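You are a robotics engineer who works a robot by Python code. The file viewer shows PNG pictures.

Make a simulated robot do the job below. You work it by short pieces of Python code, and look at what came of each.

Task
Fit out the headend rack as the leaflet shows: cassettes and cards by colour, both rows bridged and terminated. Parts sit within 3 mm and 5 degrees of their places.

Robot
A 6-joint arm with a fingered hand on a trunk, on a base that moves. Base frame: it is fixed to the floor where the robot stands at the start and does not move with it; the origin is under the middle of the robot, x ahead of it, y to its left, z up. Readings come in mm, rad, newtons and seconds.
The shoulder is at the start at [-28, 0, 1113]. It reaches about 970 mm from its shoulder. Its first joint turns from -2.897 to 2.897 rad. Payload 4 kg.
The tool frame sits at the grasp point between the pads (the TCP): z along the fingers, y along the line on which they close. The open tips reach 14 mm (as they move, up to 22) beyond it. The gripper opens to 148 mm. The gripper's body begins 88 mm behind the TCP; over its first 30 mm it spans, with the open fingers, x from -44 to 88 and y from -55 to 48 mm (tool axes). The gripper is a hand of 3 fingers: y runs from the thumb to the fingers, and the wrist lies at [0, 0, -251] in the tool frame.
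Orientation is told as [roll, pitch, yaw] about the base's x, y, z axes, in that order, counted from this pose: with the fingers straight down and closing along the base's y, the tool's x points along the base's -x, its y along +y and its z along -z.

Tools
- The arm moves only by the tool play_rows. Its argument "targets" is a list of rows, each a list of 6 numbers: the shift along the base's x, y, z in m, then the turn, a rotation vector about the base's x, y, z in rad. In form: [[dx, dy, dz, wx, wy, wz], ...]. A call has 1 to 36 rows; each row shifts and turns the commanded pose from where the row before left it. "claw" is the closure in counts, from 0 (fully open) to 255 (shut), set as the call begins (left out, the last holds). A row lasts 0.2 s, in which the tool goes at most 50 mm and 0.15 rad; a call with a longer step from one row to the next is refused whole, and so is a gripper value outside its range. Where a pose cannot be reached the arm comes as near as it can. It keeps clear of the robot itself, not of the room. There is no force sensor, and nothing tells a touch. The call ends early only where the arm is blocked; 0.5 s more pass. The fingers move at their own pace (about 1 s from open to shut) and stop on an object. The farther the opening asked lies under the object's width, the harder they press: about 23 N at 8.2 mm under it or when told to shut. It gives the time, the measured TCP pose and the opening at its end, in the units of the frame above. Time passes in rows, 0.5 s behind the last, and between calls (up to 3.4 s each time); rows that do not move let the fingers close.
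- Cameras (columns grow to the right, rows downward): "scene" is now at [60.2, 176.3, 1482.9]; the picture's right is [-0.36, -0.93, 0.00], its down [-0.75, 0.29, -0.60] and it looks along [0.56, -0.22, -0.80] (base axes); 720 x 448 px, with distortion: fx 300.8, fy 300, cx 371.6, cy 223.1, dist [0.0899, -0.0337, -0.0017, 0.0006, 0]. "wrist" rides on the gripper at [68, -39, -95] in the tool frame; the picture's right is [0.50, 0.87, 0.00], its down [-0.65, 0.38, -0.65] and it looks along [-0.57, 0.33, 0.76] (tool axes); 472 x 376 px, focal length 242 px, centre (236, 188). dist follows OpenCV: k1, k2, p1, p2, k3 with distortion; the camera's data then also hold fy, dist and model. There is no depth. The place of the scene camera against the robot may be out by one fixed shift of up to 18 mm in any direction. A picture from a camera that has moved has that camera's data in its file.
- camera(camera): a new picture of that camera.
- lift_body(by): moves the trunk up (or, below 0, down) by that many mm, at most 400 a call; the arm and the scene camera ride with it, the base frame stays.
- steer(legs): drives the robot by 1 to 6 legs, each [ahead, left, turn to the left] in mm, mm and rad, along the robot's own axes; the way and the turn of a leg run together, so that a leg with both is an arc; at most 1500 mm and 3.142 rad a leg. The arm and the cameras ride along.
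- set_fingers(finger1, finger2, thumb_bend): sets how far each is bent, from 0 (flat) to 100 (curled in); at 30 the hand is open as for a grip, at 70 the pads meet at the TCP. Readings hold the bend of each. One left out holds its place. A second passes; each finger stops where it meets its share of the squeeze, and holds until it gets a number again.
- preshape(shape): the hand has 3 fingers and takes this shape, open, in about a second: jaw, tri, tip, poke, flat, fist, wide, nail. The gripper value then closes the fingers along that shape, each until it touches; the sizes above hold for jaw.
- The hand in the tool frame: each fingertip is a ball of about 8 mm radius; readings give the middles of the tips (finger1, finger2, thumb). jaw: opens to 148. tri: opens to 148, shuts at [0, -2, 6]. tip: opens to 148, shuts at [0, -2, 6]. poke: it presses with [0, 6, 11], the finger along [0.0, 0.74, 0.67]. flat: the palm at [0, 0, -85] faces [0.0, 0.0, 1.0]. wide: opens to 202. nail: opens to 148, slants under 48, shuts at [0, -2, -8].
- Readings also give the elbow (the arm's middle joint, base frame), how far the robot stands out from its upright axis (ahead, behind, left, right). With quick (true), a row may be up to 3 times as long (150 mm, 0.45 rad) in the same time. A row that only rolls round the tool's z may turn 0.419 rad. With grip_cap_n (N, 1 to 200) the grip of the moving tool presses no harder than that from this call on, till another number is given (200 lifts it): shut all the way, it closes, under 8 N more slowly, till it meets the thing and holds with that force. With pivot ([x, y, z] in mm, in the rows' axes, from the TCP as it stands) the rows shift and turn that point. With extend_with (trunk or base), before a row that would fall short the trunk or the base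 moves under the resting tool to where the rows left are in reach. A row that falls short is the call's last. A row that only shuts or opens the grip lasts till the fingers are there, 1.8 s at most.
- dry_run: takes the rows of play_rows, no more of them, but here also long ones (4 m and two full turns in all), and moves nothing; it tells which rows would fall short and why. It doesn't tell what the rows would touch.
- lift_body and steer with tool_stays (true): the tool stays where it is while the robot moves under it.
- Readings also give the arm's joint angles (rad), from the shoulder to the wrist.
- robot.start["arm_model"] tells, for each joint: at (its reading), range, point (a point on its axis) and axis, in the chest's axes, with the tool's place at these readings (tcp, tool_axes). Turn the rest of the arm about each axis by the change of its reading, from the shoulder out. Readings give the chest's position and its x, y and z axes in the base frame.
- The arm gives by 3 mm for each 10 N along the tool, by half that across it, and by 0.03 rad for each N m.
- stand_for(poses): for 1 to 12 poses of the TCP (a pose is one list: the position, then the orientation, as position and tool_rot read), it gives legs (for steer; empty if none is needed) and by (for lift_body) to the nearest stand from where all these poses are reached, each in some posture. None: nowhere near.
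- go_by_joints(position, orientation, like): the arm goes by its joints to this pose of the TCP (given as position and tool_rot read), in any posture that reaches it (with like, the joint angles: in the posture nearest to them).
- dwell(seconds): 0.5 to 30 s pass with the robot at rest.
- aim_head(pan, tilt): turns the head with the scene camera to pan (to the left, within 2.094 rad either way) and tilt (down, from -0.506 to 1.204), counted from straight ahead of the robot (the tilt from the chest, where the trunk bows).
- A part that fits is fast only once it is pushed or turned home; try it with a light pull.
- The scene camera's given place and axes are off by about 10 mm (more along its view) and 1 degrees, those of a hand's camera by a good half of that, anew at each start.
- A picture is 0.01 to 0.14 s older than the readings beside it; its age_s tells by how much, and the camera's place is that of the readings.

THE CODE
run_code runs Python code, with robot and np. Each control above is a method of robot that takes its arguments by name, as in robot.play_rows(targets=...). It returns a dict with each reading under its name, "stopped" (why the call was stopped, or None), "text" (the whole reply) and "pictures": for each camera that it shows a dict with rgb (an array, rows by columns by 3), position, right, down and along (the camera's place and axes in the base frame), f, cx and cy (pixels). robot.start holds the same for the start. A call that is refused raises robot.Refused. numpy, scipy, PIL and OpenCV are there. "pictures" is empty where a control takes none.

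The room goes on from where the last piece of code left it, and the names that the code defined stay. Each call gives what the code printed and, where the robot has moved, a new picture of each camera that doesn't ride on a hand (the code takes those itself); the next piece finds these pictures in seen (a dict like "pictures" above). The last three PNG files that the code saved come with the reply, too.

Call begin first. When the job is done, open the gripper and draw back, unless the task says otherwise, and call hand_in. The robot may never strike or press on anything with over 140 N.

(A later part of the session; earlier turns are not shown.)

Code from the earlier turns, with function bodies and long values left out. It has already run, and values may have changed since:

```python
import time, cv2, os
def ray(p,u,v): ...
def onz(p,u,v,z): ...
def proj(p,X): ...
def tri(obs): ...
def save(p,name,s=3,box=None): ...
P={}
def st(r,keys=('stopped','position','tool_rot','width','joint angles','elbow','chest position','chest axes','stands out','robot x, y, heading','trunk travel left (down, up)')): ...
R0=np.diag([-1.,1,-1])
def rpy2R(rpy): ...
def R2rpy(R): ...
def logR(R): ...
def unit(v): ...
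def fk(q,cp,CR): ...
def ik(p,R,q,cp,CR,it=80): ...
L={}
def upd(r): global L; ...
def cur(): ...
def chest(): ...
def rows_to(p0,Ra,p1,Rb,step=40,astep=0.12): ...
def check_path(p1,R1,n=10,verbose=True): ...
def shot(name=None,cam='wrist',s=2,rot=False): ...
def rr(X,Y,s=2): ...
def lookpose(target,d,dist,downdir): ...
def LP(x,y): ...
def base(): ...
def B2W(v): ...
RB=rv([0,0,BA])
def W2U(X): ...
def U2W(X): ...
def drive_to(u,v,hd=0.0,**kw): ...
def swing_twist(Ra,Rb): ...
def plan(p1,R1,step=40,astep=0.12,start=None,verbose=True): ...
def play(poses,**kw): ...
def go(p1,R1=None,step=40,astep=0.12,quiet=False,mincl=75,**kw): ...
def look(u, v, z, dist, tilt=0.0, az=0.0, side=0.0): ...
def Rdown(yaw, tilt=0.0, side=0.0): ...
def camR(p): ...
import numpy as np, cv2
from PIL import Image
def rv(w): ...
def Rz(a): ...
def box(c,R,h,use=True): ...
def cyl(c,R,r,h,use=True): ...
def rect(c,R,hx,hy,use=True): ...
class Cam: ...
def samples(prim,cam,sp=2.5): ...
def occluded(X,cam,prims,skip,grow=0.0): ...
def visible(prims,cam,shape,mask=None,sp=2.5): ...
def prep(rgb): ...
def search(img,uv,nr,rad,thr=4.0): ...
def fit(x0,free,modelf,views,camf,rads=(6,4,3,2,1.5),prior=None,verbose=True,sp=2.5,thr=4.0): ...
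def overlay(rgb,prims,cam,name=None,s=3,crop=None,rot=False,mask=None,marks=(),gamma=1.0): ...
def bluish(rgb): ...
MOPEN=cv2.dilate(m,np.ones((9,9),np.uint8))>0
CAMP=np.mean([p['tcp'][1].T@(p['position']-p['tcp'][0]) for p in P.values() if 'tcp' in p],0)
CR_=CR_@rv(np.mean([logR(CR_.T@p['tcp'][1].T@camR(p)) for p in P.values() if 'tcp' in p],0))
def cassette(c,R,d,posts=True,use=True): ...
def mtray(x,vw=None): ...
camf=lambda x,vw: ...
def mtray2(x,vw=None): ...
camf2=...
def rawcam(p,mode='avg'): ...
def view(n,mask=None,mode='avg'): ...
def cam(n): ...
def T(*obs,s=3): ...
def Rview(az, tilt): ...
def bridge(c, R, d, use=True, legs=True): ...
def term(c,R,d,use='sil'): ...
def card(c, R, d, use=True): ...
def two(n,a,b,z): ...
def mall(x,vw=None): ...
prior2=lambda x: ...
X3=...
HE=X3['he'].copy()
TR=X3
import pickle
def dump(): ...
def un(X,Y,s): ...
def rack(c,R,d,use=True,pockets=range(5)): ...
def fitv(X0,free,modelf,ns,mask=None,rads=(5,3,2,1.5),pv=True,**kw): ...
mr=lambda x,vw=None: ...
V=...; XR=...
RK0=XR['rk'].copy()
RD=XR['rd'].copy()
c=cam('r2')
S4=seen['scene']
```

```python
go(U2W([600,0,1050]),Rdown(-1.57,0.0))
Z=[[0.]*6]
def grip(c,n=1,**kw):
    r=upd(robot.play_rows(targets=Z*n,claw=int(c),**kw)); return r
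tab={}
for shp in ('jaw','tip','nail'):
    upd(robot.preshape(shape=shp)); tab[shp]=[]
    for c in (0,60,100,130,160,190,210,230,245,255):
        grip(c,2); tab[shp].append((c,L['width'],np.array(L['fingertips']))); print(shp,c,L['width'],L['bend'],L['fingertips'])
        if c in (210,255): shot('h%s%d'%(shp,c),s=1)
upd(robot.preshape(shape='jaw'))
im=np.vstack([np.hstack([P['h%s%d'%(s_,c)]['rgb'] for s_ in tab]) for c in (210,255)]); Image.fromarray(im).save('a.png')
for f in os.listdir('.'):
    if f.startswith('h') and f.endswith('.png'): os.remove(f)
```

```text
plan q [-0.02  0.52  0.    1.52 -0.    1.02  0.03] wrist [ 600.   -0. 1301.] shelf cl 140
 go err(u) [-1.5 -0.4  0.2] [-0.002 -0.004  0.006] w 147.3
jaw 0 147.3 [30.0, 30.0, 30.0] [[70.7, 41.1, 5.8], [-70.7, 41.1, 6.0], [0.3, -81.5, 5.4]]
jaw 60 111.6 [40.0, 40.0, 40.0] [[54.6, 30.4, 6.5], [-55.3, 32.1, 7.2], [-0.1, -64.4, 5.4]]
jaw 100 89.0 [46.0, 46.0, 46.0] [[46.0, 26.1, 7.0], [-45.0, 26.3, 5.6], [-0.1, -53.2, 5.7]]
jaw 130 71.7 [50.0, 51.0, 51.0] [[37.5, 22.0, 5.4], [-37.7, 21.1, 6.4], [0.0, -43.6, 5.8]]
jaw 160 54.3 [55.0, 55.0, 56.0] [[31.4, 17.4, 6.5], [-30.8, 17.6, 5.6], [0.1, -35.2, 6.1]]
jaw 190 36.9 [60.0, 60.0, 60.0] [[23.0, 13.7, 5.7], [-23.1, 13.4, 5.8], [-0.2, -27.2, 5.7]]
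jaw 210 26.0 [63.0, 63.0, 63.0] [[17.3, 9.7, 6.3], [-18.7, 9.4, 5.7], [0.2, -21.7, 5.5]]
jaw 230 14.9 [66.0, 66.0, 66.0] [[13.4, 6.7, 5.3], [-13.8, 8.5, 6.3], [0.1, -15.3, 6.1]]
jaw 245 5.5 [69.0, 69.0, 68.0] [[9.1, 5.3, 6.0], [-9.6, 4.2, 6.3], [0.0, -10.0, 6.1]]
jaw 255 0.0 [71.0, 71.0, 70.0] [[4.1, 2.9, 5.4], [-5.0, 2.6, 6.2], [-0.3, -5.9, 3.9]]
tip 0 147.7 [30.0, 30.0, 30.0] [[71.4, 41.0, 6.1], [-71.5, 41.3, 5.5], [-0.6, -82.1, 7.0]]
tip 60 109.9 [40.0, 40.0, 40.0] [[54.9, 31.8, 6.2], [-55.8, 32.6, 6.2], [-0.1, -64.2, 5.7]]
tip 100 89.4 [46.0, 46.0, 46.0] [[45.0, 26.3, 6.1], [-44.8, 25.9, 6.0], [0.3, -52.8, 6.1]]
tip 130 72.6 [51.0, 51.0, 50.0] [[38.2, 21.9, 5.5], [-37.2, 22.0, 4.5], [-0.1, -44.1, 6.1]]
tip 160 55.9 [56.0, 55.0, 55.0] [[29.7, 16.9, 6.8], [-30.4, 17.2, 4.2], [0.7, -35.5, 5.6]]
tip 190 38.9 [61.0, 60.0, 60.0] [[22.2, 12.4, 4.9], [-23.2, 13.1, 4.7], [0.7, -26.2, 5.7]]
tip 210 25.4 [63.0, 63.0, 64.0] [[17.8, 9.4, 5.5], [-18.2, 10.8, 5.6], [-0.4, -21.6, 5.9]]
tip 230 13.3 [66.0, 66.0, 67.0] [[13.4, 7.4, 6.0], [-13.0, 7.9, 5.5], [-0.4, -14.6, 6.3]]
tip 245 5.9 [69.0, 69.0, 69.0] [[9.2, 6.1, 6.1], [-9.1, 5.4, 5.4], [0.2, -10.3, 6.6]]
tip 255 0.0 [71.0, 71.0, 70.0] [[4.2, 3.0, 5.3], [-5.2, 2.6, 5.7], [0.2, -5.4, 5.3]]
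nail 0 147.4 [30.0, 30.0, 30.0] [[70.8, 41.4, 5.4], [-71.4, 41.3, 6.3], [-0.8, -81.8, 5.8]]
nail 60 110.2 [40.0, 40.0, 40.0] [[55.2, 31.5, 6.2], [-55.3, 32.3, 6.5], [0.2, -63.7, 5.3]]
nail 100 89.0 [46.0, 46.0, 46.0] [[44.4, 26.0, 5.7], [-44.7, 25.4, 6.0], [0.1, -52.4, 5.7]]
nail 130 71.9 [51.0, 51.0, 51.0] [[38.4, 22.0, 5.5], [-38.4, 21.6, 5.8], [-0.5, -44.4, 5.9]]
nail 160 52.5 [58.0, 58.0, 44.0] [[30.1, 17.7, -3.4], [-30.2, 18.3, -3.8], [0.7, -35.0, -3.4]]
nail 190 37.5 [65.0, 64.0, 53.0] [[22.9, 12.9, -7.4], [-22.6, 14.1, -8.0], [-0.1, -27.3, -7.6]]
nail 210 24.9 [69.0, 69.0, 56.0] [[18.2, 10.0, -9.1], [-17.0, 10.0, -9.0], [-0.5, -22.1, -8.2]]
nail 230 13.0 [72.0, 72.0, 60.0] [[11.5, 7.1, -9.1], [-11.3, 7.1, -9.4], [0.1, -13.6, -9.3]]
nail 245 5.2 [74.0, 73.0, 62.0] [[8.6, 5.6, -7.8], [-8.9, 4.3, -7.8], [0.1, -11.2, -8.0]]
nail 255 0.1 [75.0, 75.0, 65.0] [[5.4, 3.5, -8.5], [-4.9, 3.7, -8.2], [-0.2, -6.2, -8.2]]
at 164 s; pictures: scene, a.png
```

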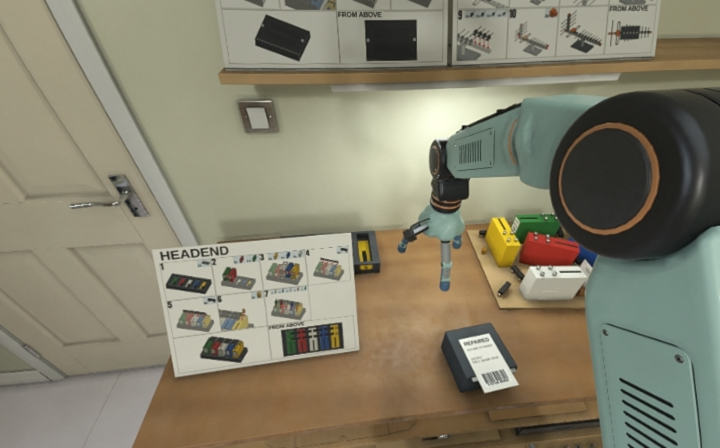

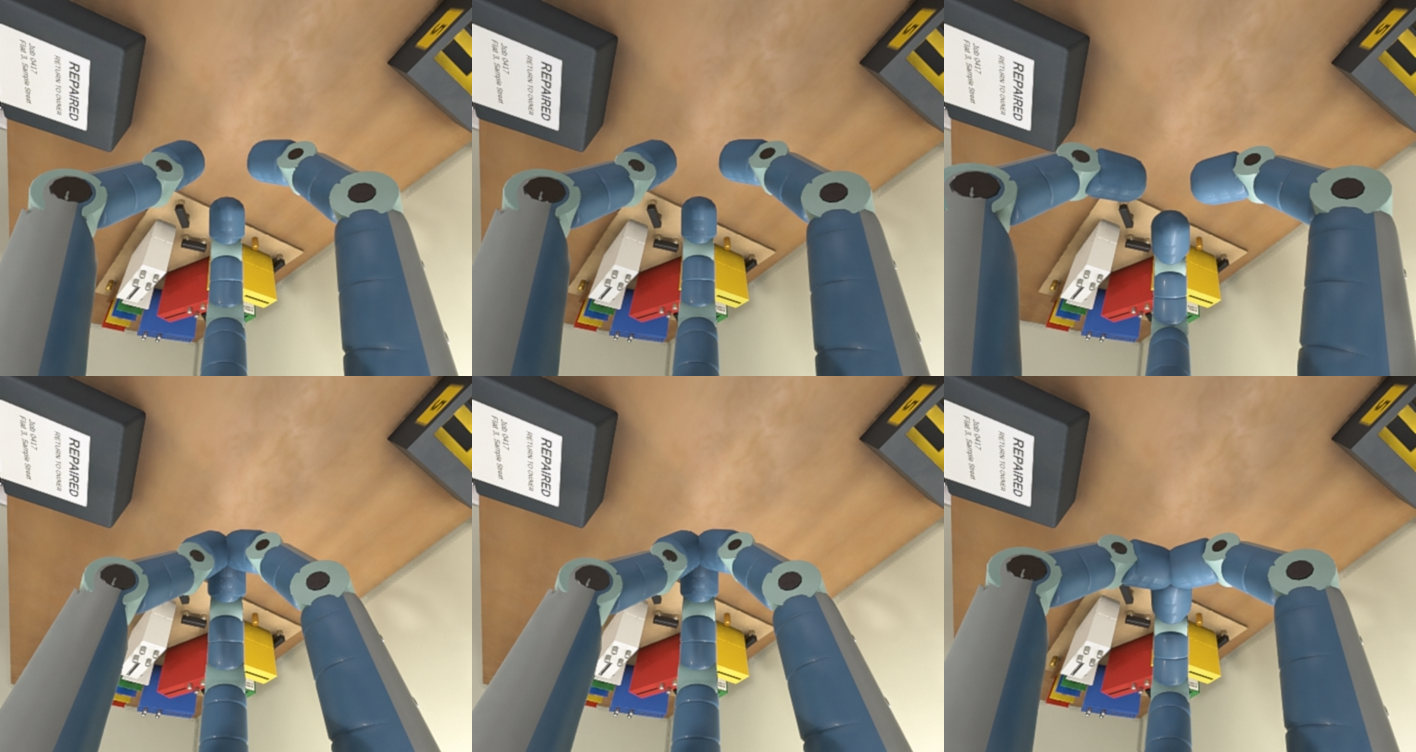

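```python
CT=Cam(CAMP.copy(),CR_.copy(),242.2,235.5,187.5).moved(HE)   # wrist camera in the tool frame
print(CT.o)
def onplane(c,u,v,n,d0):
    d=c.ray(u,v); n=np.array(n,float); return c.o+d*(d0-n@c.o)/(n@d)
e1=np.array([np.cos(np.pi/6),np.sin(np.pi/6),0]); n1=np.array([np.sin(np.pi/6),-np.cos(np.pi/6),0])
for nm,th,f1 in (('c210',[(164,166),(69,189)],[(296,153),(362,192)]),('c255',[(197,179),(118,201)],[(262,168),(317,205)]),('open',[(17,107),(-2,186)],[(420,111),(446,187)])):
    for off in (8,10):
        print(nm,off,'thumb',[(round(-X[1],1),round(X[2],1)) for X in [onplane(CT,u,v,[1,0,0],off) for u,v in th]],'f1',[(round(X@e1,1),round(X[2],1)) for X in [onplane(CT,u,v,n1,off) for u,v in f1]])
def tips_r(r): return np.array([[r*.866,r*.5,6],[-r*.866,r*.5,6],[0,-r,6]])
im=cv2.resize(P['hjaw210']['rgb'],None,fx=6,fy=6,interpolation=cv2.INTER_CUBIC)
for X in tips_r(21.1):
    a=CT.proj(X)[0]; rad=8*242.2/((X-CT.o)@CT.R[:,2]); cv2.circle(im,(int((a[0]+.5)*6),int((a[1]+.5)*6)),int(rad*6),(255,0,255),1)
Image.fromarray(im[700:1600,700:2100]).save('a.png')
```

```text
[ 67.296 -35.373 -89.328]
c210 8 thumb [(np.float64(31.3), np.float64(-13.4)), (np.float64(52.2), np.float64(-39.2))] f1 [(np.float64(36.8), np.float64(-8.0)), (np.float64(49.8), np.float64(-38.7))]
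c210 10 thumb [(np.float64(31.5), np.float64(-16.0)), (np.float64(51.6), np.float64(-40.9))] f1 [(np.float64(36.9), np.float64(-10.9)), (np.float64(49.5), np.float64(-40.5))]
c255 8 thumb [(np.float64(17.7), np.float64(-12.6)), (np.float64(39.9), np.float64(-37.4))] f1 [(np.float64(22.0), np.float64(-7.9)), (np.float64(37.3), np.float64(-37.5))]
c255 10 thumb [(np.float64(18.3), np.float64(-15.2)), (np.float64(39.8), np.float64(-39.1))] f1 [(np.float64(22.7), np.float64(-10.8)), (np.float64(37.4), np.float64(-39.3))]
open 8 thumb [(np.float64(78.3), np.float64(-15.5)), (np.float64(64.5), np.float64(-45.4))] f1 [(np.float64(77.1), np.float64(-14.8)), (np.float64(66.0), np.float64(-46.1))]
open 10 thumb [(np.float64(76.8), np.float64(-18.0)), (np.float64(63.5), np.float64(-46.9))] f1 [(np.float64(75.8), np.float64(-17.5)), (np.float64(65.1), np.float64(-47.6))]
at 164 s; pictures: a.png
```

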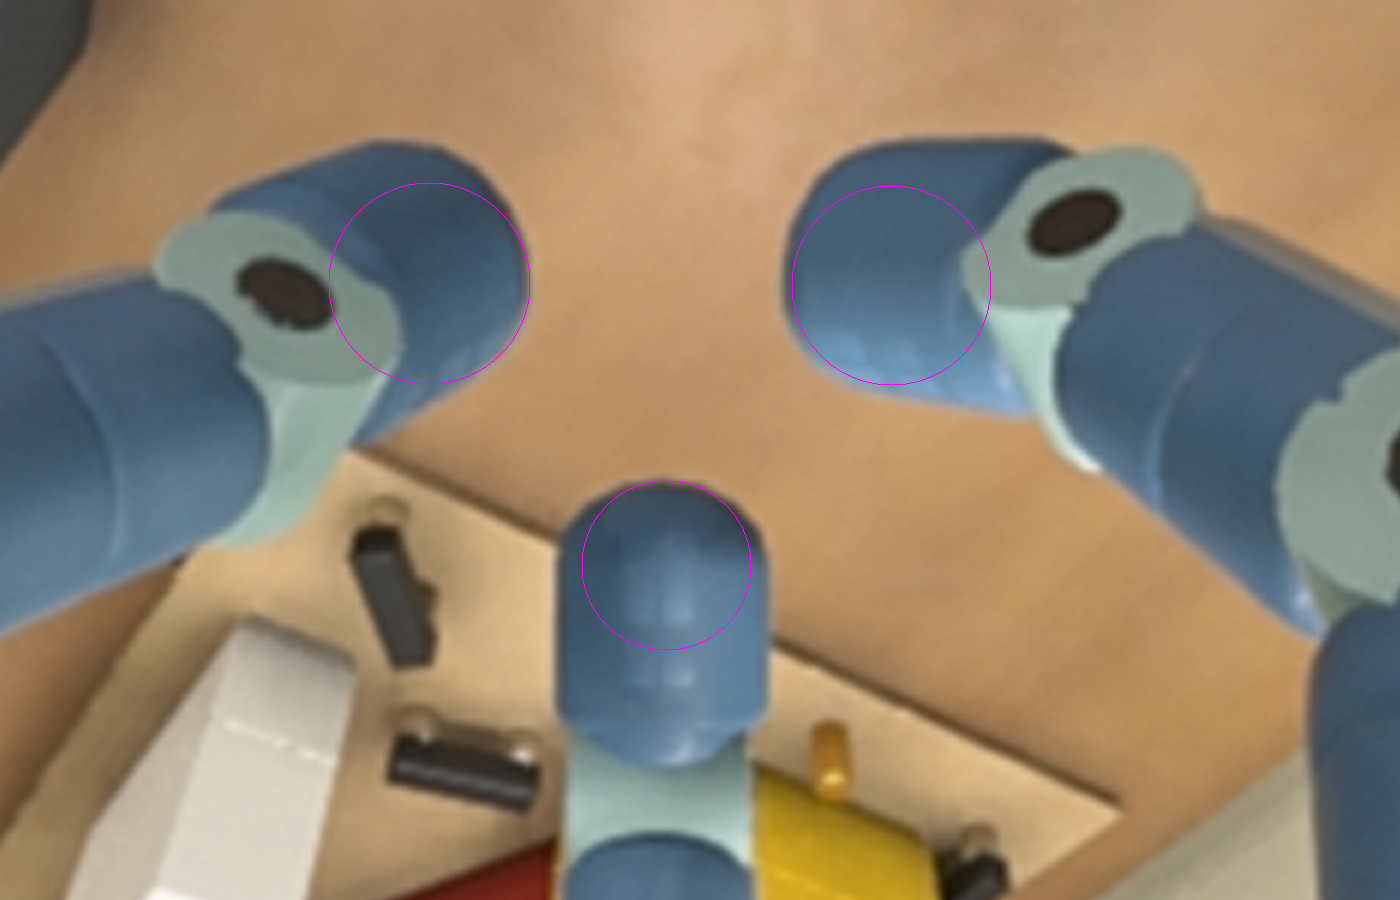

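```python
c=cam('w3'); print('edge',[c.onz(472-X/2,376-Y/2,822).round() for X,Y in ((20,679),(470,700),(900,722))])
c=cam('w1'); print('edge',[c.onz(472-X/2,376-Y/2,822).round() for X,Y in ((200,600),(500,632),(900,688))])
print('leaflet TR',end='');T(('lf0',*un(885,16,2.5)),('w1',*un(696,166,2)))
print('leaflet TL',end='');T(('lf1',*un(346,24,2.5)),('w1',*un(211,104,2)),('lg0',*un(486,77,3)))
print('leaflet BR',end='');T(('lf0',*un(866,743,2.5)),('w1',*un(633,493,2)),('r0',*un(172,436,2)))
c=cam('hjaw210')
for z in (890,900): print('printer',[c.onz(u,v,z).round() for u,v in ((131,36),(111,151),(10,110))])
print([c.onz(u,v,822).round() for u,v in ((145,38),(130,146))])
```

```text
edge [array([ 365., -153.,  822.]), array([ 366., -490.,  822.]), array([ 367., -793.,  822.])]
edge [array([353., 521., 822.]), array([367., 299., 822.]), array([375.,   4., 822.])]
leaflet TR[ 655.1  189.3 1083.7] [[0.1, 0.0], [-0.0, -0.0]]
leaflet TL[ 645.9  604.9 1084.4] [[-0.2, 0.2], [0.3, 0.2], [-0.3, -0.8]]
leaflet BR[512.8 182.2 824.7] [[0.3, 0.8], [0.3, 0.2], [0.5, -0.9]]
printer [array([503., -10., 890.]), array([ 515., -140.,  890.]), array([ 412., -142.,  890.])]
printer [array([506.,  -7., 900.]), array([ 517., -132.,  900.]), array([ 418., -134.,  900.])]
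[array([501., -25., 822.]), array([ 524., -173.,  822.])]
at 164 s; pictures: none, as the robot has not moved
```

```python
def r2c(r): return int(round(np.clip((82.3-r)/0.292,0,255)))
def curU(): p,R=cur(); return W2U(p),RB.T@R
def goU(p,R=None,fix=0,tol=0.8,**kw):
    R1=None if R is None else RB@R
    if R1 is None: R1=cur()[1]
    r=go(U2W(p),R1,**kw)
    for i in range(fix):
        pp,RR=cur()
        if np.linalg.norm(pp-U2W(p))<tol and np.linalg.norm(logR(RR@R1.T))<0.006: break
        r=go(U2W(p),R1,**kw)
    return r
def Rd(yaw,tilt=0.0,side=0.0): return rv([side,0,0])@rv([0,-tilt,0])@rv([0,0,yaw])@R0
drive_to(82,10)
grip(r2c(36))
Rg=Rd(0,0.27); pg=np.array([825,109.5+6.4,859])
goU([700,60,1000],Rg)
goU(pg+[0,0,60],Rg,fix=2); shot('g0',s=2,rot=True)
```

```text
base now [85.5 12.3  0. ] 0.01
plan q [-0.08  0.61  0.    1.56 -0.05  0.63 -1.45] wrist [ 633.   60. 1242.] shelf cl 136
 go err(u) [ 0.1  0.8 -1.5] [0.001 0.001 0.002] w 54.5
plan q [-0.15  1.1   0.    0.82 -0.07  0.88 -1.39] wrist [ 758.  116. 1161.] shelf cl 162
 go err(u) [ 1.4 -0.1 -0.7] [-0.001  0.005  0.003] w 54.5
plan q [-0.15  1.1   0.    0.82 -0.07  0.88 -1.39] wrist [ 758.  116. 1161.] shelf cl 183
 go err(u) [-0.9 -1.7  1.9] [ 0.001 -0.007 -0.009] w 54.5
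plan q [-0.15  1.1   0.    0.82 -0.07  0.88 -1.39] wrist [ 758.  116. 1161.] shelf cl 183
 go err(u) [ 0.   1.2 -0.3] [0.002 0.002 0.001] w 54.5
at 173 s; pictures: scene, g0.png
```

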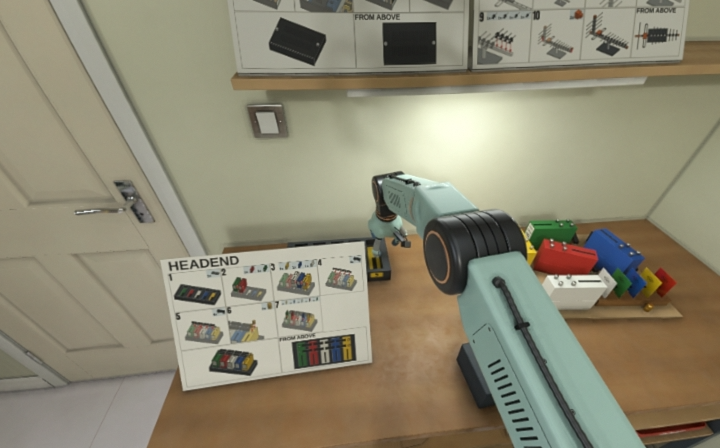

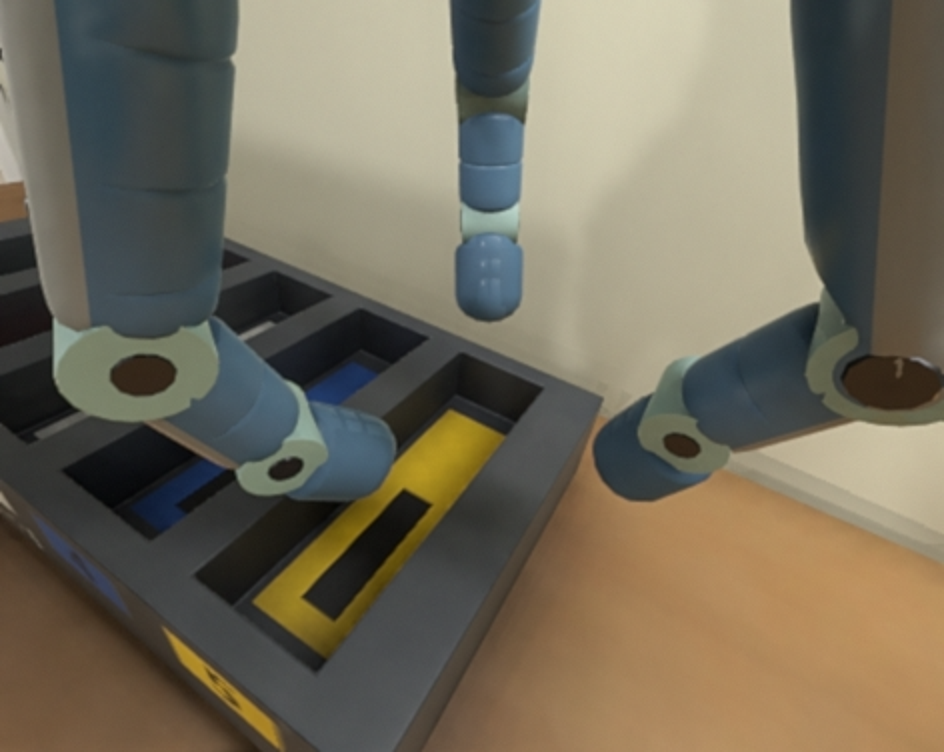

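```python
th=[rr(681,446),rr(893,382)];f1=[rr(286,467),rr(143,374)]
print('thumb',[(round(-X[1],1),round(X[2],1)) for X in [onplane(CT,u,v,[1,0,0],9) for u,v in th]],'f1',[(round(X@e1,1),round(X[2],1)) for X in [onplane(CT,u,v,n1,9) for u,v in f1]])
DIRS=np.array([[.866,.5,0],[-.866,.5,0],[0,-1,0]])
def finger_pts(tips):
    out=[]
    for t,e in zip(tips,DIRS):
        r=t@e; d=np.interp(r,[6,21,36,82],[20,34,48,77]); m=np.interp(r,[6,21,36,55,82],[39,51,60,66,65])
        out.append([np.array(t),e*d+[0,0,-12.5],e*m+[0,0,np.interp(r,[6,36,82],[-38,-41,-46])],e*35+[0,0,-100]])
    return np.array(out)
def handmask(tips,rad=(10.5,12,13.5,15)):
    m=np.zeros((376,472),np.uint8)
    for f in finger_pts(tips):
        for k in range(3):
            for s in np.linspace(0,1,12):
                X=f[k]+(f[k+1]-f[k])*s; z=(X-CT.o)@CT.R[:,2]
                if z<15: continue
                a=CT.proj(X)[0]; rr_=(rad[k]+(rad[k+1]-rad[k])*s)*242.2/z*np.linalg.norm(X-CT.o)/z
                cv2.circle(m,(int(a[0]),int(a[1])),int(rr_+1),1,-1)
    return m>0
def view(n,mask=None,mode='avg'):
    p=P[n]; return dict(n=n,img=prep(p['rgb']),mask=handmask(p['tips']) if mask is None else mask,cam=rawcam(p,mode),p=p)
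def fitv(X0,free,modelf,ns,rads=(5,3,2,1.5),pv=True,prior=None,**kw):
    V=[view(n) for n in ns]
    X=dict(X0); X['he']=HE
    for n in ns: X[n]=np.zeros(6)
    fr=dict(free); pr=prior
    if pv and len(ns)>1:
        fr.update({n:None for n in ns}); pr=lambda x: np.concatenate([x[n]/np.array([0.4,0.4,0.4,.0008,.0008,.0008])*0.7 for n in ns]+([prior(x)] if prior else []))
    X,inf=fit(X,fr,modelf,V,camf2,rads=rads,prior=pr,**kw)
    return X,V
def snap(name):
    p=shot(); P[name]=p; return p
def locate(n,prims,rads=(4,2,1.5),verbose=False):
    """camera pose from known prims; returns the TCP pose implied (bench frame)"""
    vw=view(n); X,inf=fit({n:np.zeros(6),'he':HE},{n:None},lambda x,v:prims,[vw],camf2,rads=rads,verbose=verbose,prior=lambda x:x[n]/np.array([3,3,3,.003,.003,.003]))
    c=camf2(X,vw); R=c.R@CT.R.T; return c.o-R@CT.o,R,inf
RKP=rack(RK0[:3],Rz(RK0[3]),RD)
p0,R0_,inf=locate('g0',RKP); print(p0,curU()[0],inf)
m=handmask(P['g0']['tips']); im=P['g0']['rgb'].copy(); im[m]=im[m]//2+[100,0,0]; Image.fromarray(im).resize((944,752)).save('a.png')
def step(d,w=(0,0,0),n=1,**kw):
    row=[float(x) for x in np.r_[U2W(d)/1000/n,U2W(w)/n]]
    return upd(robot.play_rows(targets=[row]*n,**kw))
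cmd=np.zeros(3); pr0=curU()[0]
for d in ([0,0,0],[0,0,0],[0,1,0],[0,1,0],[0,-1,0],[0,-1,0],[0.5,0,0],[0.5,0,0],[-1,0,0],[0,0,3],[0,0,3],[0,0,-3],[0,0,-3]):
    step(d); cmd+=d; snap('tmp'); p,R,inf=locate('tmp',RKP)
    print(d,'cmd',cmd,'seen-cmd',(p-p0-cmd).round(2),'read-cmd',(curU()[0]-pr0-cmd).round(1),'rot',(logR(R@R0_.T)*1000).round(1))
```

```text
thumb [(np.float64(43.3), np.float64(-15.3)), (np.float64(60.1), np.float64(-43.4))] f1 [(np.float64(48.9), np.float64(-11.9)), (np.float64(57.7), np.float64(-43.0))]
[824.839 117.161 918.787] [825.017 117.13  918.7  ] {'n': 351, 'med': 0.17347820413152626, 'inl': 0.9515669515669516, 'sd': array([0.199, 0.205, 0.101, 0.001, 0.001, 0.001])}
[0, 0, 0] cmd [0. 0. 0.] seen-cmd [-0.09 -0.02  0.1 ] read-cmd [-0.1  0.   0.1] rot [ 0.2 -0.2 -0.1]
[0, 0, 0] cmd [0. 0. 0.] seen-cmd [-0.05 -0.01  0.23] read-cmd [-0.1  0.   0.2] rot [ 0.2 -0.1 -0. ]
[0, 1, 0] cmd [0. 1. 0.] seen-cmd [ 0.07 -0.04  0.34] read-cmd [ 0.7 -0.2  1.5] rot [ 0.1 -0.5 -0.5]
[0, 1, 0] cmd [0. 2. 0.] seen-cmd [ 0.25 -0.02  0.34] read-cmd [ 1.  -0.5  1.5] rot [-0.  -0.3 -0.1]
[0, -1, 0] cmd [0. 1. 0.] seen-cmd [0.09 0.13 0.21] read-cmd [ 1.6 -0.7  1. ] rot [-0.4 -0.3 -0.3]
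[0, -1, 0] cmd [0. 0. 0.] seen-cmd [-0.06  0.05  0.15] read-cmd [ 0.6  0.8 -0.3] rot [-0. -0.  0.]
[0.5, 0, 0] cmd [0.5 0.  0. ] seen-cmd [-0.51  0.06  0.22] read-cmd [ 0.2  0.9 -0.2] rot [ 0.1 -0.3 -0.2]
[0.5, 0, 0] cmd [1. 0. 0.] seen-cmd [-1.   -0.01  0.25] read-cmd [-0.3  0.8 -0.2] rot [ 0.2 -0.3 -0.2]
[-1, 0, 0] cmd [0. 0. 0.] seen-cmd [-1.07  0.04  0.3 ] read-cmd [-0.7  0.5  1.3] rot [ 0.2  0.3 -0.2]
[0, 0, 3] cmd [0. 0. 3.] seen-cmd [-0.71  0.03  0.54] read-cmd [-1.7  0.1  0.1] rot [-0.3 -0.9 -0.6]
[0, 0, 3] cmd [0. 0. 6.] seen-cmd [-0.63 -0.05  0.91] read-cmd [-0.2 -0.5  1. ] rot [ 0.  -0.  -0.2]
[0, 0, -3] cmd [0. 0. 3.] seen-cmd [-0.51  0.01  0.51] read-cmd [0.7 0.8 0.6] rot [-0.2  0.3 -0.2]
[0, 0, -3] cmd [0. 0. 0.] seen-cmd [-0.63 -0.02  0.25] read-cmd [-1.  -1.1 -0.3] rot [-0.1  0.3 -0.3]
at 179 s; pictures: scene, a.png
```

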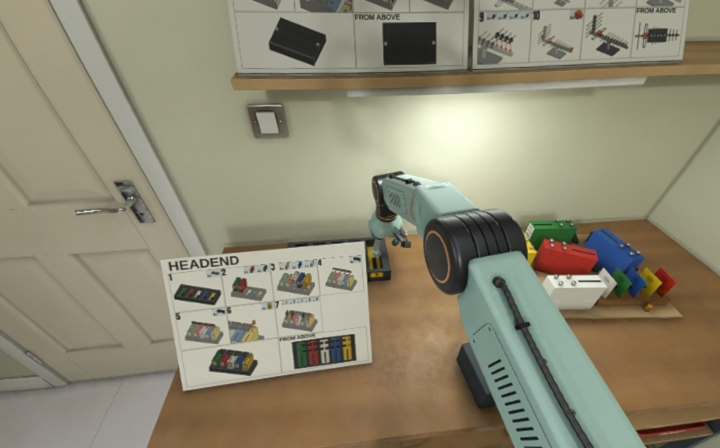

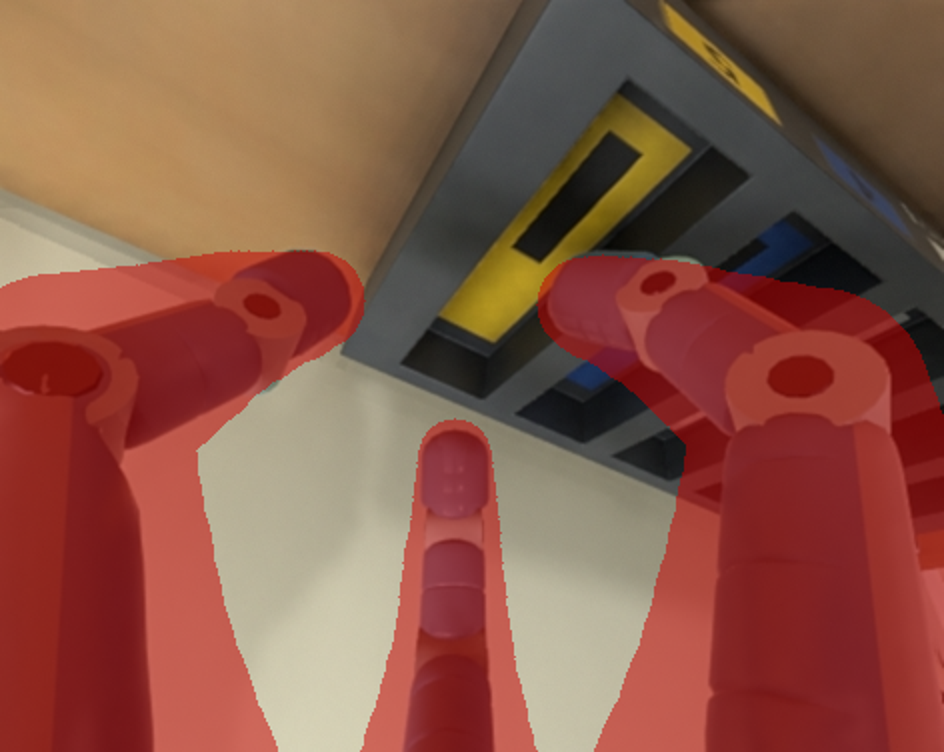

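```python
def handmask(tips,rad=(10.5,11.5,11,10)):
    m=np.zeros((376,472),np.uint8)
    for f in finger_pts(tips):
        for k in range(3):
            for s in np.linspace(0,1,12):
                X=f[k]+(f[k+1]-f[k])*s; z=(X-CT.o)@CT.R[:,2]
                if z<15: continue
                a=CT.proj(X)[0]; rr_=(rad[k]+(rad[k+1]-rad[k])*s)*242.2/z
                cv2.circle(m,(int(a[0]),int(a[1])),int(rr_+2),1,-1)
    return m>0
print(plan(U2W(pg),RB@Rg)[1])
step([0,-1,-58],n=5); print(curU()[0])
grip(255,3,grip_cap_n=15); print(L['width'],L['fingertips'],curU()[0])
snap('g1'); pa,Ra,inf=locate('g1',RKP); print('seen',pa,inf['med'])
step([0,-4,0],n=3); print(L['width'],L['fingertips'],curU()[0])
shot('g2',rot=True); pb,Rb,inf=locate('g2',RKP); print('seen',pb,pb-pa,logR(Rb@Ra.T),inf['med'])
```

```text
plan q [-0.14  1.2   0.    0.8  -0.07  0.8  -1.38] wrist [ 758.  116. 1101.] shelf cl 209
[-0.144  1.198  0.     0.795 -0.071  0.802 -1.38 ]
[825.485 116.782 864.3  ]
30.1 [[15.4, 12.0, 6.6], [-21.4, 13.3, 5.6], [-0.2, -26.0, 6.4]] [823.285 117.905 860.8  ]
seen [823.745 116.94  862.425] 0.21252178065455635
24.1 [[5.5, 12.1, 6.7], [-14.7, 12.4, 5.0], [0.4, -22.6, 5.0]] [823.844 115.438 859.9  ]
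seen [823.948 115.381 861.648] [ 0.203 -1.558 -0.777] [0.001 0.001 0.002] 0.21765416953264077
at 183 s; pictures: scene, g2.png
```

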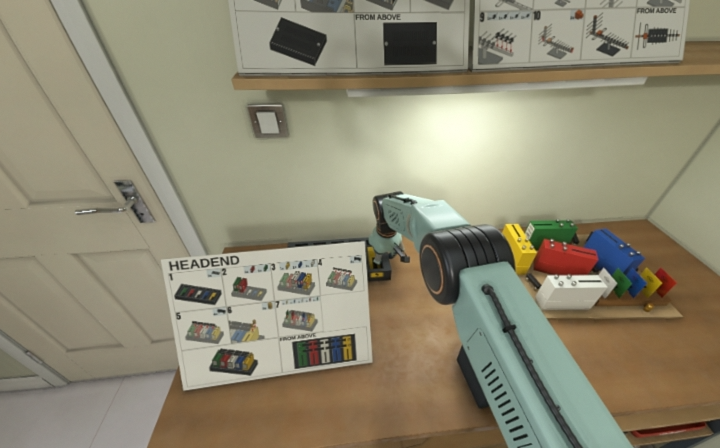

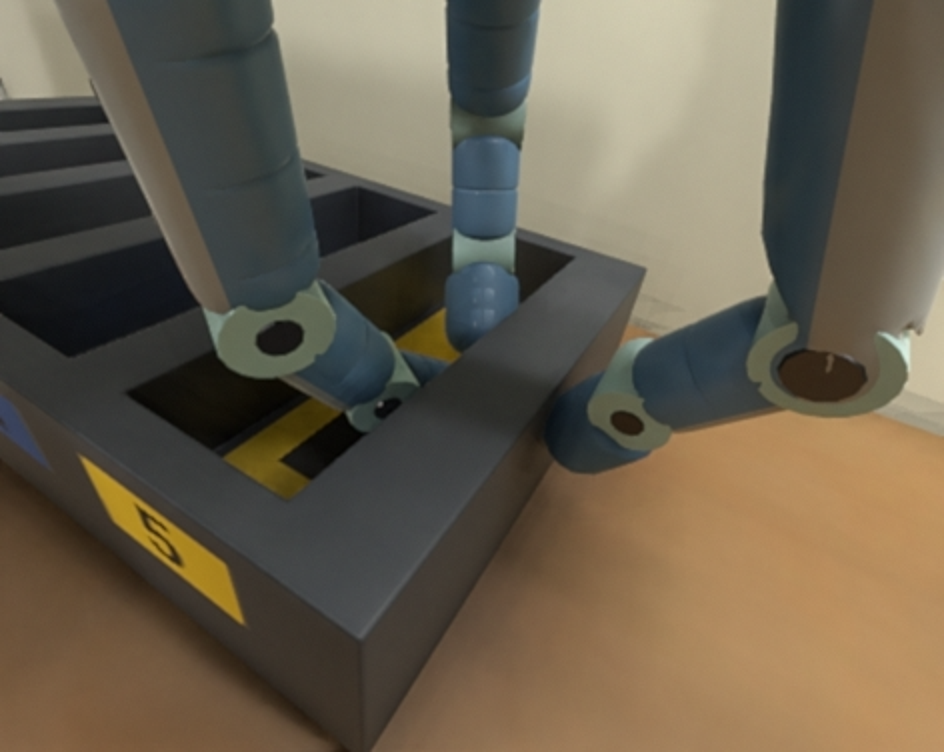

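```python
def tcp_avg(n):
    c=cam(n); R=c.R@CT.R.T; return c.o-R@CT.o,R
for n in ('g1','g2'): print(n,tcp_avg(n)[0])
step([0,-3,0],n=3); print(L['width'],L['fingertips'],curU()[0])
shot('g3',rot=True); pc,Rc,inf=locate('g3',RKP); print('seen',pc,'read',tcp_avg('g3')[0],logR(Rc@Ra.T),inf['med'])
step([0,7,0],n=3); print(L['width'],L['fingertips'],curU()[0])
snap('g4'); pc,Rc,inf=locate('g4',RKP); print('seen',pc,'read',tcp_avg('g4')[0],logR(Rc@Ra.T),inf['med'])
```

```text
g1 [823.917 116.625 861.491]
g2 [823.961 115.354 860.438]
22.1 [[3.1, 11.3, 6.4], [-11.5, 12.2, 2.7], [0.4, -22.5, 5.2]] [823.714 115.149 859.8  ]
seen [823.793 115.043 861.422] read [823.939 114.968 860.65 ] [-0.001  0.002  0.009] 0.2186384082729591
23.1 [[3.3, 10.2, 5.2], [-10.8, 9.6, 3.2], [0.3, -23.3, 5.5]] [824.042 116.423 860.4  ]
seen [823.891 117.007 861.295] read [823.517 116.097 860.735] [-0.004  0.002  0.006] 0.22939244918792326
at 185 s; pictures: scene, g3.png
```

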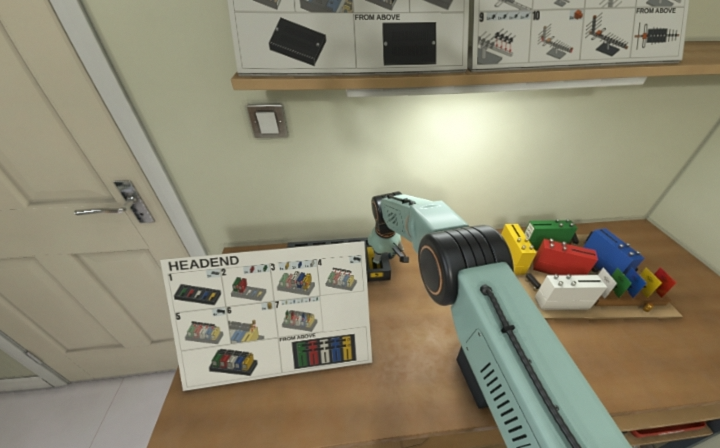

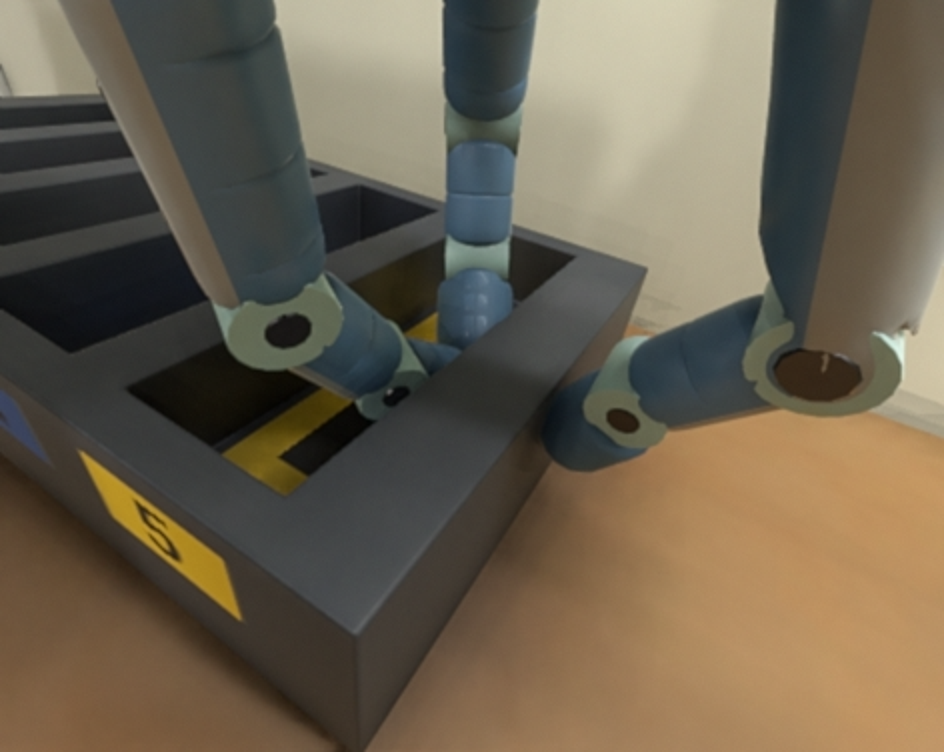

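```python
step([0,-7,0],n=4); print(L['width'],L['fingertips'],curU()[0])
snap('g5'); pc,Rc,inf=locate('g5',RKP); print('seen',pc,'read',tcp_avg('g5')[0],logR(Rc@Ra.T),inf['med'])
grip(255,3); snap('g6'); pc,Rc,inf=locate('g6',RKP); print('zero rows: seen',pc,'read',tcp_avg('g6')[0],logR(Rc@Ra.T),L['fingertips'])
```

```text
23.1 [[2.3, 10.5, 5.8], [-11.9, 10.2, 3.9], [0.2, -23.3, 5.4]] [825.416 115.081 861.1  ]
seen [823.728 116.351 861.327] read [824.575 115.362 861.504] [-0.002  0.001  0.01 ] 0.22950685888678216
zero rows: seen [823.748 115.945 861.318] read [824.527 114.979 861.586] [-0.001  0.001  0.011] [[2.3, 10.5, 5.8], [-12.1, 10.1, 3.6], [0.2, -23.3, 5.4]]
at 187 s; pictures: scene
```

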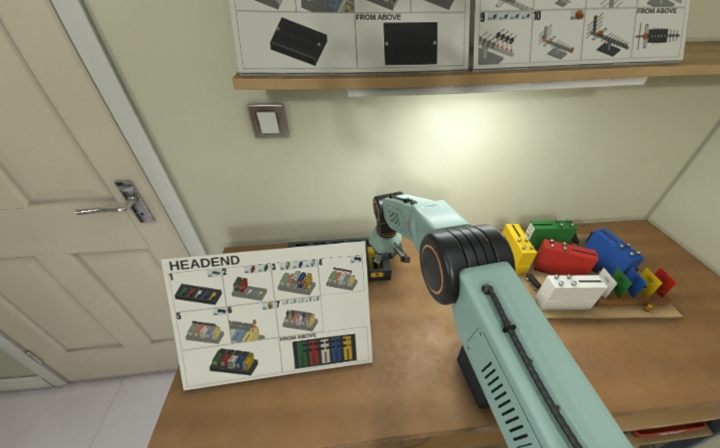

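```python
step([0,7,0],n=3)
grip(r2c(36),3); print(L['fingertips'],curU()[0])
step([0,0,60],n=4); print(curU()[0])
snap('g7'); pc,Rc,inf=locate('g7',RKP); print('seen',pc,'read',tcp_avg('g7')[0])
goU([700,40,1000],Rg)
```

```text
[[31.1, 17.8, 5.8], [-31.4, 17.8, 6.2], [0.1, -36.0, 5.6]] [826.509 116.982 864.4  ]
[824.978 114.722 920.7  ]
seen [824.934 115.474 921.618] read [825.447 115.067 920.896]
plan q [-0.05  0.6   0.    1.57 -0.03  0.62 -1.5 ] wrist [ 633.   40. 1242.] shelf cl 161
 go err(u) [0.5 0.3 0.1] [ 0.003 -0.003  0.006] w 56.8
at 192 s; pictures: scene
```

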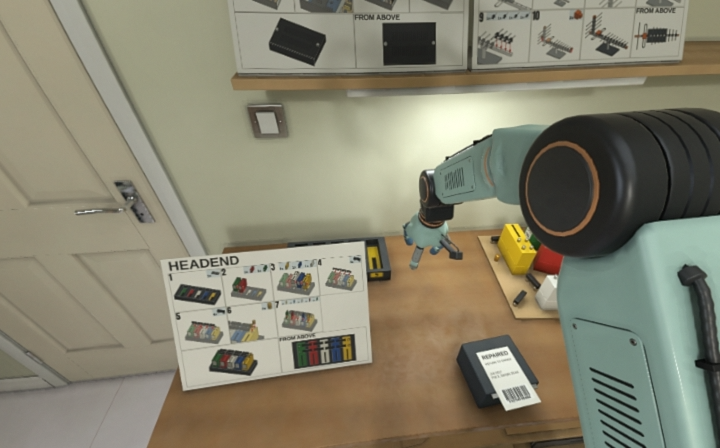

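```python
goU([520,0,1100],Rd(-0.5))
drive_to(-130,0)
for i in range(5):
    t=L['time_s']; u0=W2U(base()[0])[0]
    r=upd(robot.steer(legs=[[40,0,0]])); print(round(u0),'->',W2U(base()[0]).round(),round(L['time_s']-t,2),r['stopped'])
print(r['text'])
for by in (0,):
    q=np.array(L['joint angles']); cp,CRm=chest(); best=[]
    for q3 in (0.035,0.15,0.3,0.45,0.6,0.8):
        q[3]=q3; pts=fk(q,cp,CRm)[2]; print(q3,np.linalg.norm(pts[4]-pts[1]).round(1))
    print('shoulder',W2U(pts[1]),W2U(base()[0]))
```

```text
plan q [ 0.03  0.19  0.    1.9   0.    0.97 -1.1 ] wrist [ 520.   -0. 1351.] shelf cl 169
 go err(u) [-1.1 -0.7  1.9] [-0.003 -0.002 -0.008] w 56.8
base now [-126.1    1.7    0. ] 0.0
-126 -> [-88.   3.   0.] 1.5 None
-88 -> [-48.   5.   0.] 1.5 None
-48 -> [-8. -0.  0.] 1.5 None
-8 -> [30. -1.  0.] 1.4 None
30 -> [72.  1.  0.] 1.5 None
time_s: 203.2
position: [502.1, 34.8, 1101.5]
tool_rot: [-0.003, -0.001, -0.415]
width: 56.8
shape: jaw
bend: [55.0, 55.0, 55.0]
fingertips: [[31.5, 17.4, 6.5], [-31.4, 17.8, 6.2], [0.1, -36.0, 5.6]]
joint angles: [0.037, 0.187, 0.0, 1.899, 0.0, 0.976, -1.094]
elbow: [195.6, 14.1, 1514.0]
trunk travel left (down, up): [-310.0, 7.0]
robot x, y, heading: [71.6, 7.7, 0.095]
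stands out: [505.0, 260.0, 343.0, 260.0]
chest position: [32.4, 4.1, 1165.5]
chest axes: [[0.992, 0.0971, -0.08], [-0.0974, 0.9952, 0.0], [0.0797, 0.0078, 0.9968]]
head pan, tilt: [-0.098, 0.702]
0.035 721.2
0.15 723.6
0.3 723.3
0.45 718.8
0.6 710.3
0.8 692.8
shoulder [  62.549    0.835 1163.1  ] [72.01   0.585  0.   ]
at 203 s; pictures: scene
```

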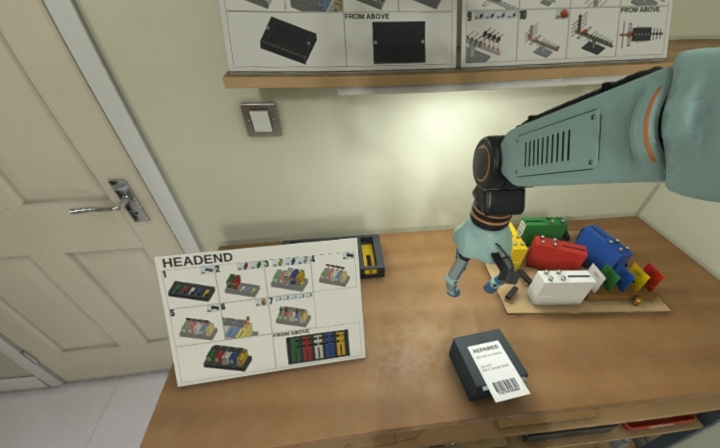

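```python
for d in (-200,215):
    t=L['time_s']; u0=W2U(base()[0])[0]
    r=upd(robot.steer(legs=[[d,0,0]])); print(round(u0),'->',W2U(base()[0]).round(),round(L['time_s']-t,2),r['stopped'])
upd(robot.aim_head(pan=-1.0,tilt=1.2))
goU([450,-100,1100],Rd(-1.5)); goU([430,-230,1080],Rd(-2.9,0.0)); shot('legs',s=2,rot=True)
```

```text
72 -> [-128.    1.    0.] 2.2 None
-128 -> [83.  1.  0.] 2.0 None
plan q [ 0.27  0.06  0.    2.09  0.03  0.92 -0.36] wrist [ 450. -100. 1351.] shelf cl 244
 go err(u) [-0.5 -1.3  0.6] [ 0.003  0.001 -0.001] w 56.8
plan q [0.6  0.18 0.   2.   0.06 0.9  0.7 ] wrist [ 430. -230. 1331.] shelf cl 307
 go err(u) [-0.2  1.6  0.1] [ 0.     0.002 -0.001] w 56.8
at 214 s; pictures: scene, legs.png
```

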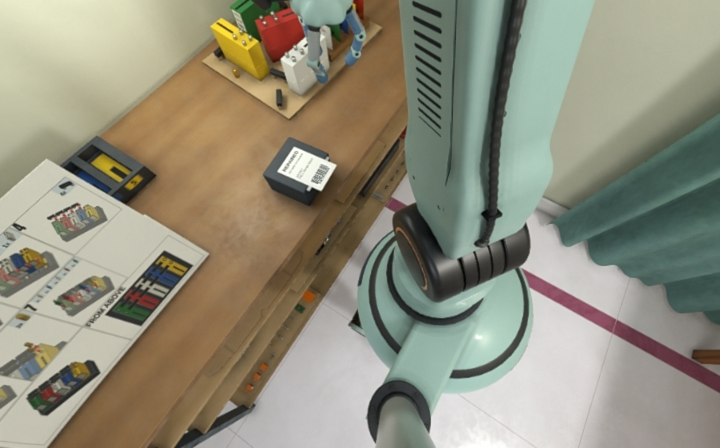

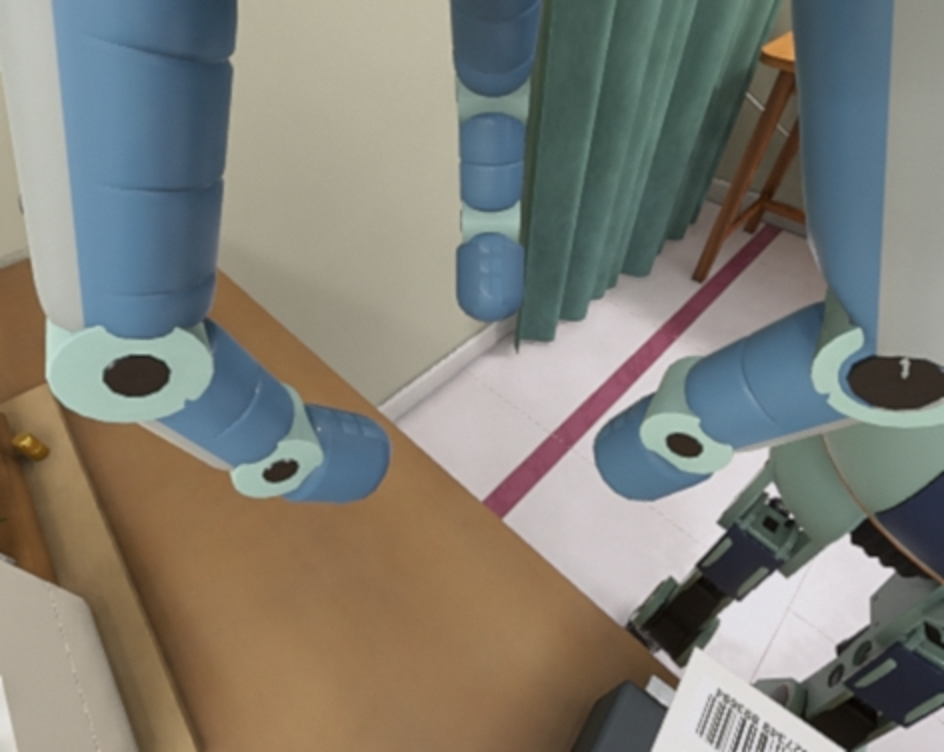

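```python
grip(0)
goU([350,-400,1050],Rd(-4.2)); goU([300,-450,950],Rd(-5.2)); shot('legs1',s=2,rot=True)
goU([400,-450,950],Rd(-5.0)); shot('legs2',s=2,rot=True)
```

```text
plan q [0.99 0.39 0.   1.82 0.09 0.9  1.58] wrist [ 350. -400. 1301.] shelf cl 333
 go err(u) [-0.5  1.6  1.2] [ 0.001 -0.003 -0.005] w 147.1
plan q [1.11 0.6  0.   1.81 0.11 0.7  2.42] wrist [ 300. -450. 1201.] shelf cl 417
 go err(u) [ 1.8 -0.2  1.3] [ 0.004  0.004 -0.001] w 147.1
plan q [0.95 0.69 0.   1.6  0.09 0.8  2.41] wrist [ 400. -450. 1201.] shelf cl 387
 go err(u) [ 0.7 -1.8 -1.6] [-0.001  0.002  0.003] w 147.1
at 221 s; pictures: scene, legs1.png, legs2.png
```

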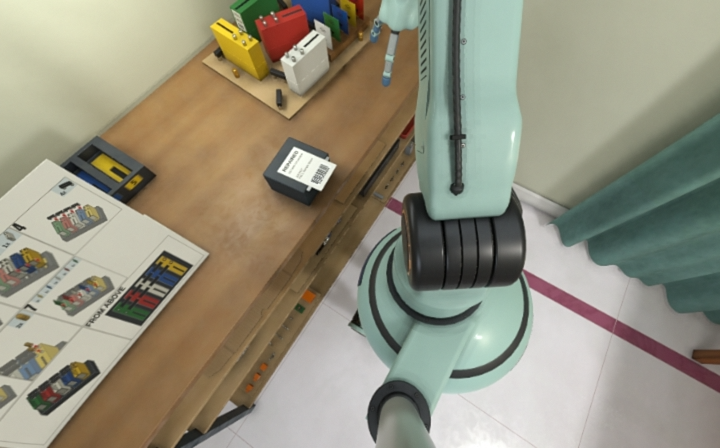

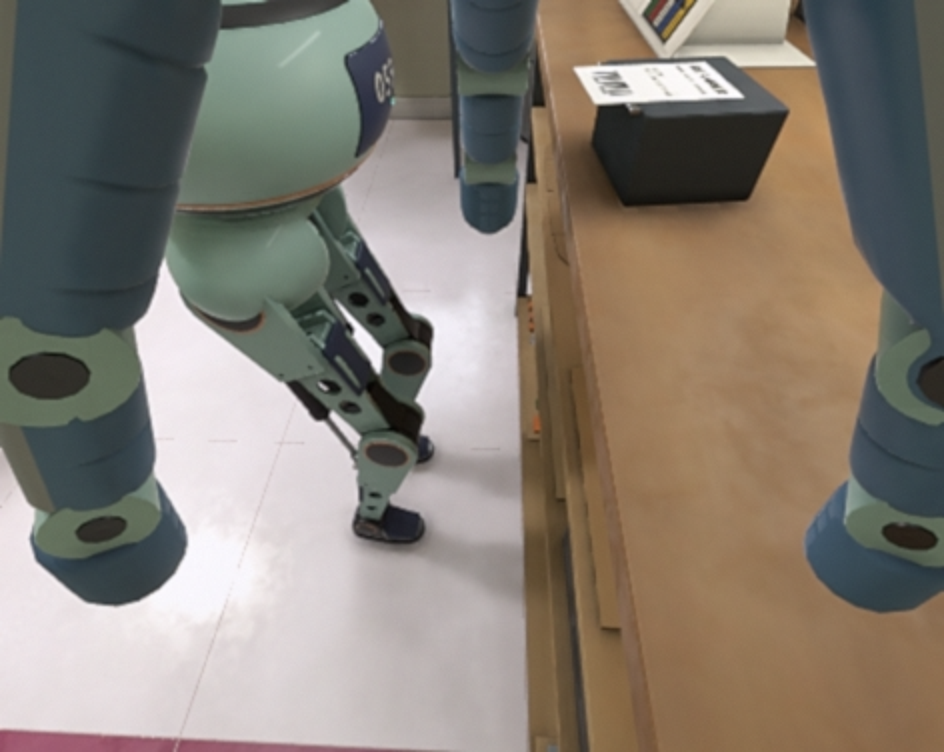

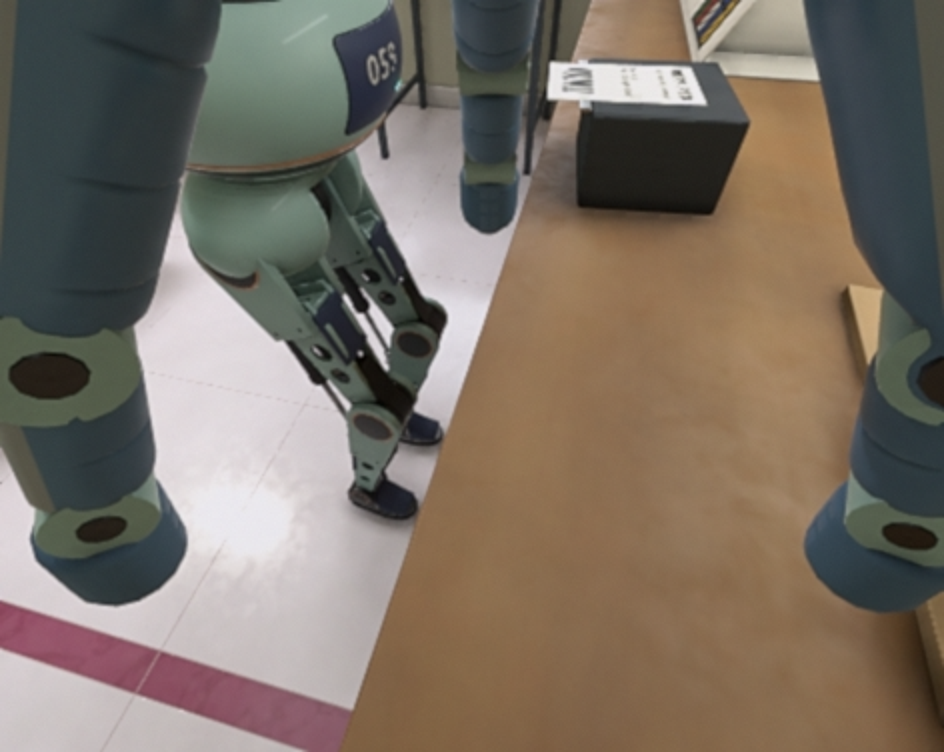

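```python
print('base',W2U(base()[0]))
print('knee R',end='');T(('legs1',*un(386,455,2)),('legs2',*un(372,428,2)))
print('knee L',end='');T(('legs1',*un(405,360,2)),('legs2',*un(414,345,2)))
print('toe R',end='');T(('legs1',*un(425,528,2)),('legs2',*un(417,508,2)))
print('belly led',end='');T(('legs1',*un(393,101,2)),('legs2',*un(399,86,2)))
for u in (760,780,800,820,840):
    X=U2W([u,0,960]); r=robot.stand_for(poses=[[float(X[0]),float(X[1]),960,0,0,0]]); print(u,r['legs'],r['by'])
```

```text
base [82.945  1.409  0.   ]
knee R[ 140.7 -135.2  377.3] [[0.0, -0.3], [-0.1, 0.3]]
knee L[141.2  74.1 365.5] [[-0.0, -1.0], [-0.1, 1.0]]
toe R[166.9 -94.9   4. ] [[0.0, -0.1], [-0.0, 0.1]]
belly led[188.3  29.4 834.3] [[-0.0, -0.4], [0.0, 0.4]]
760 [] 0.0
780 None None
800 None None
820 None None
840 None None
at 221 s; pictures: scene
```

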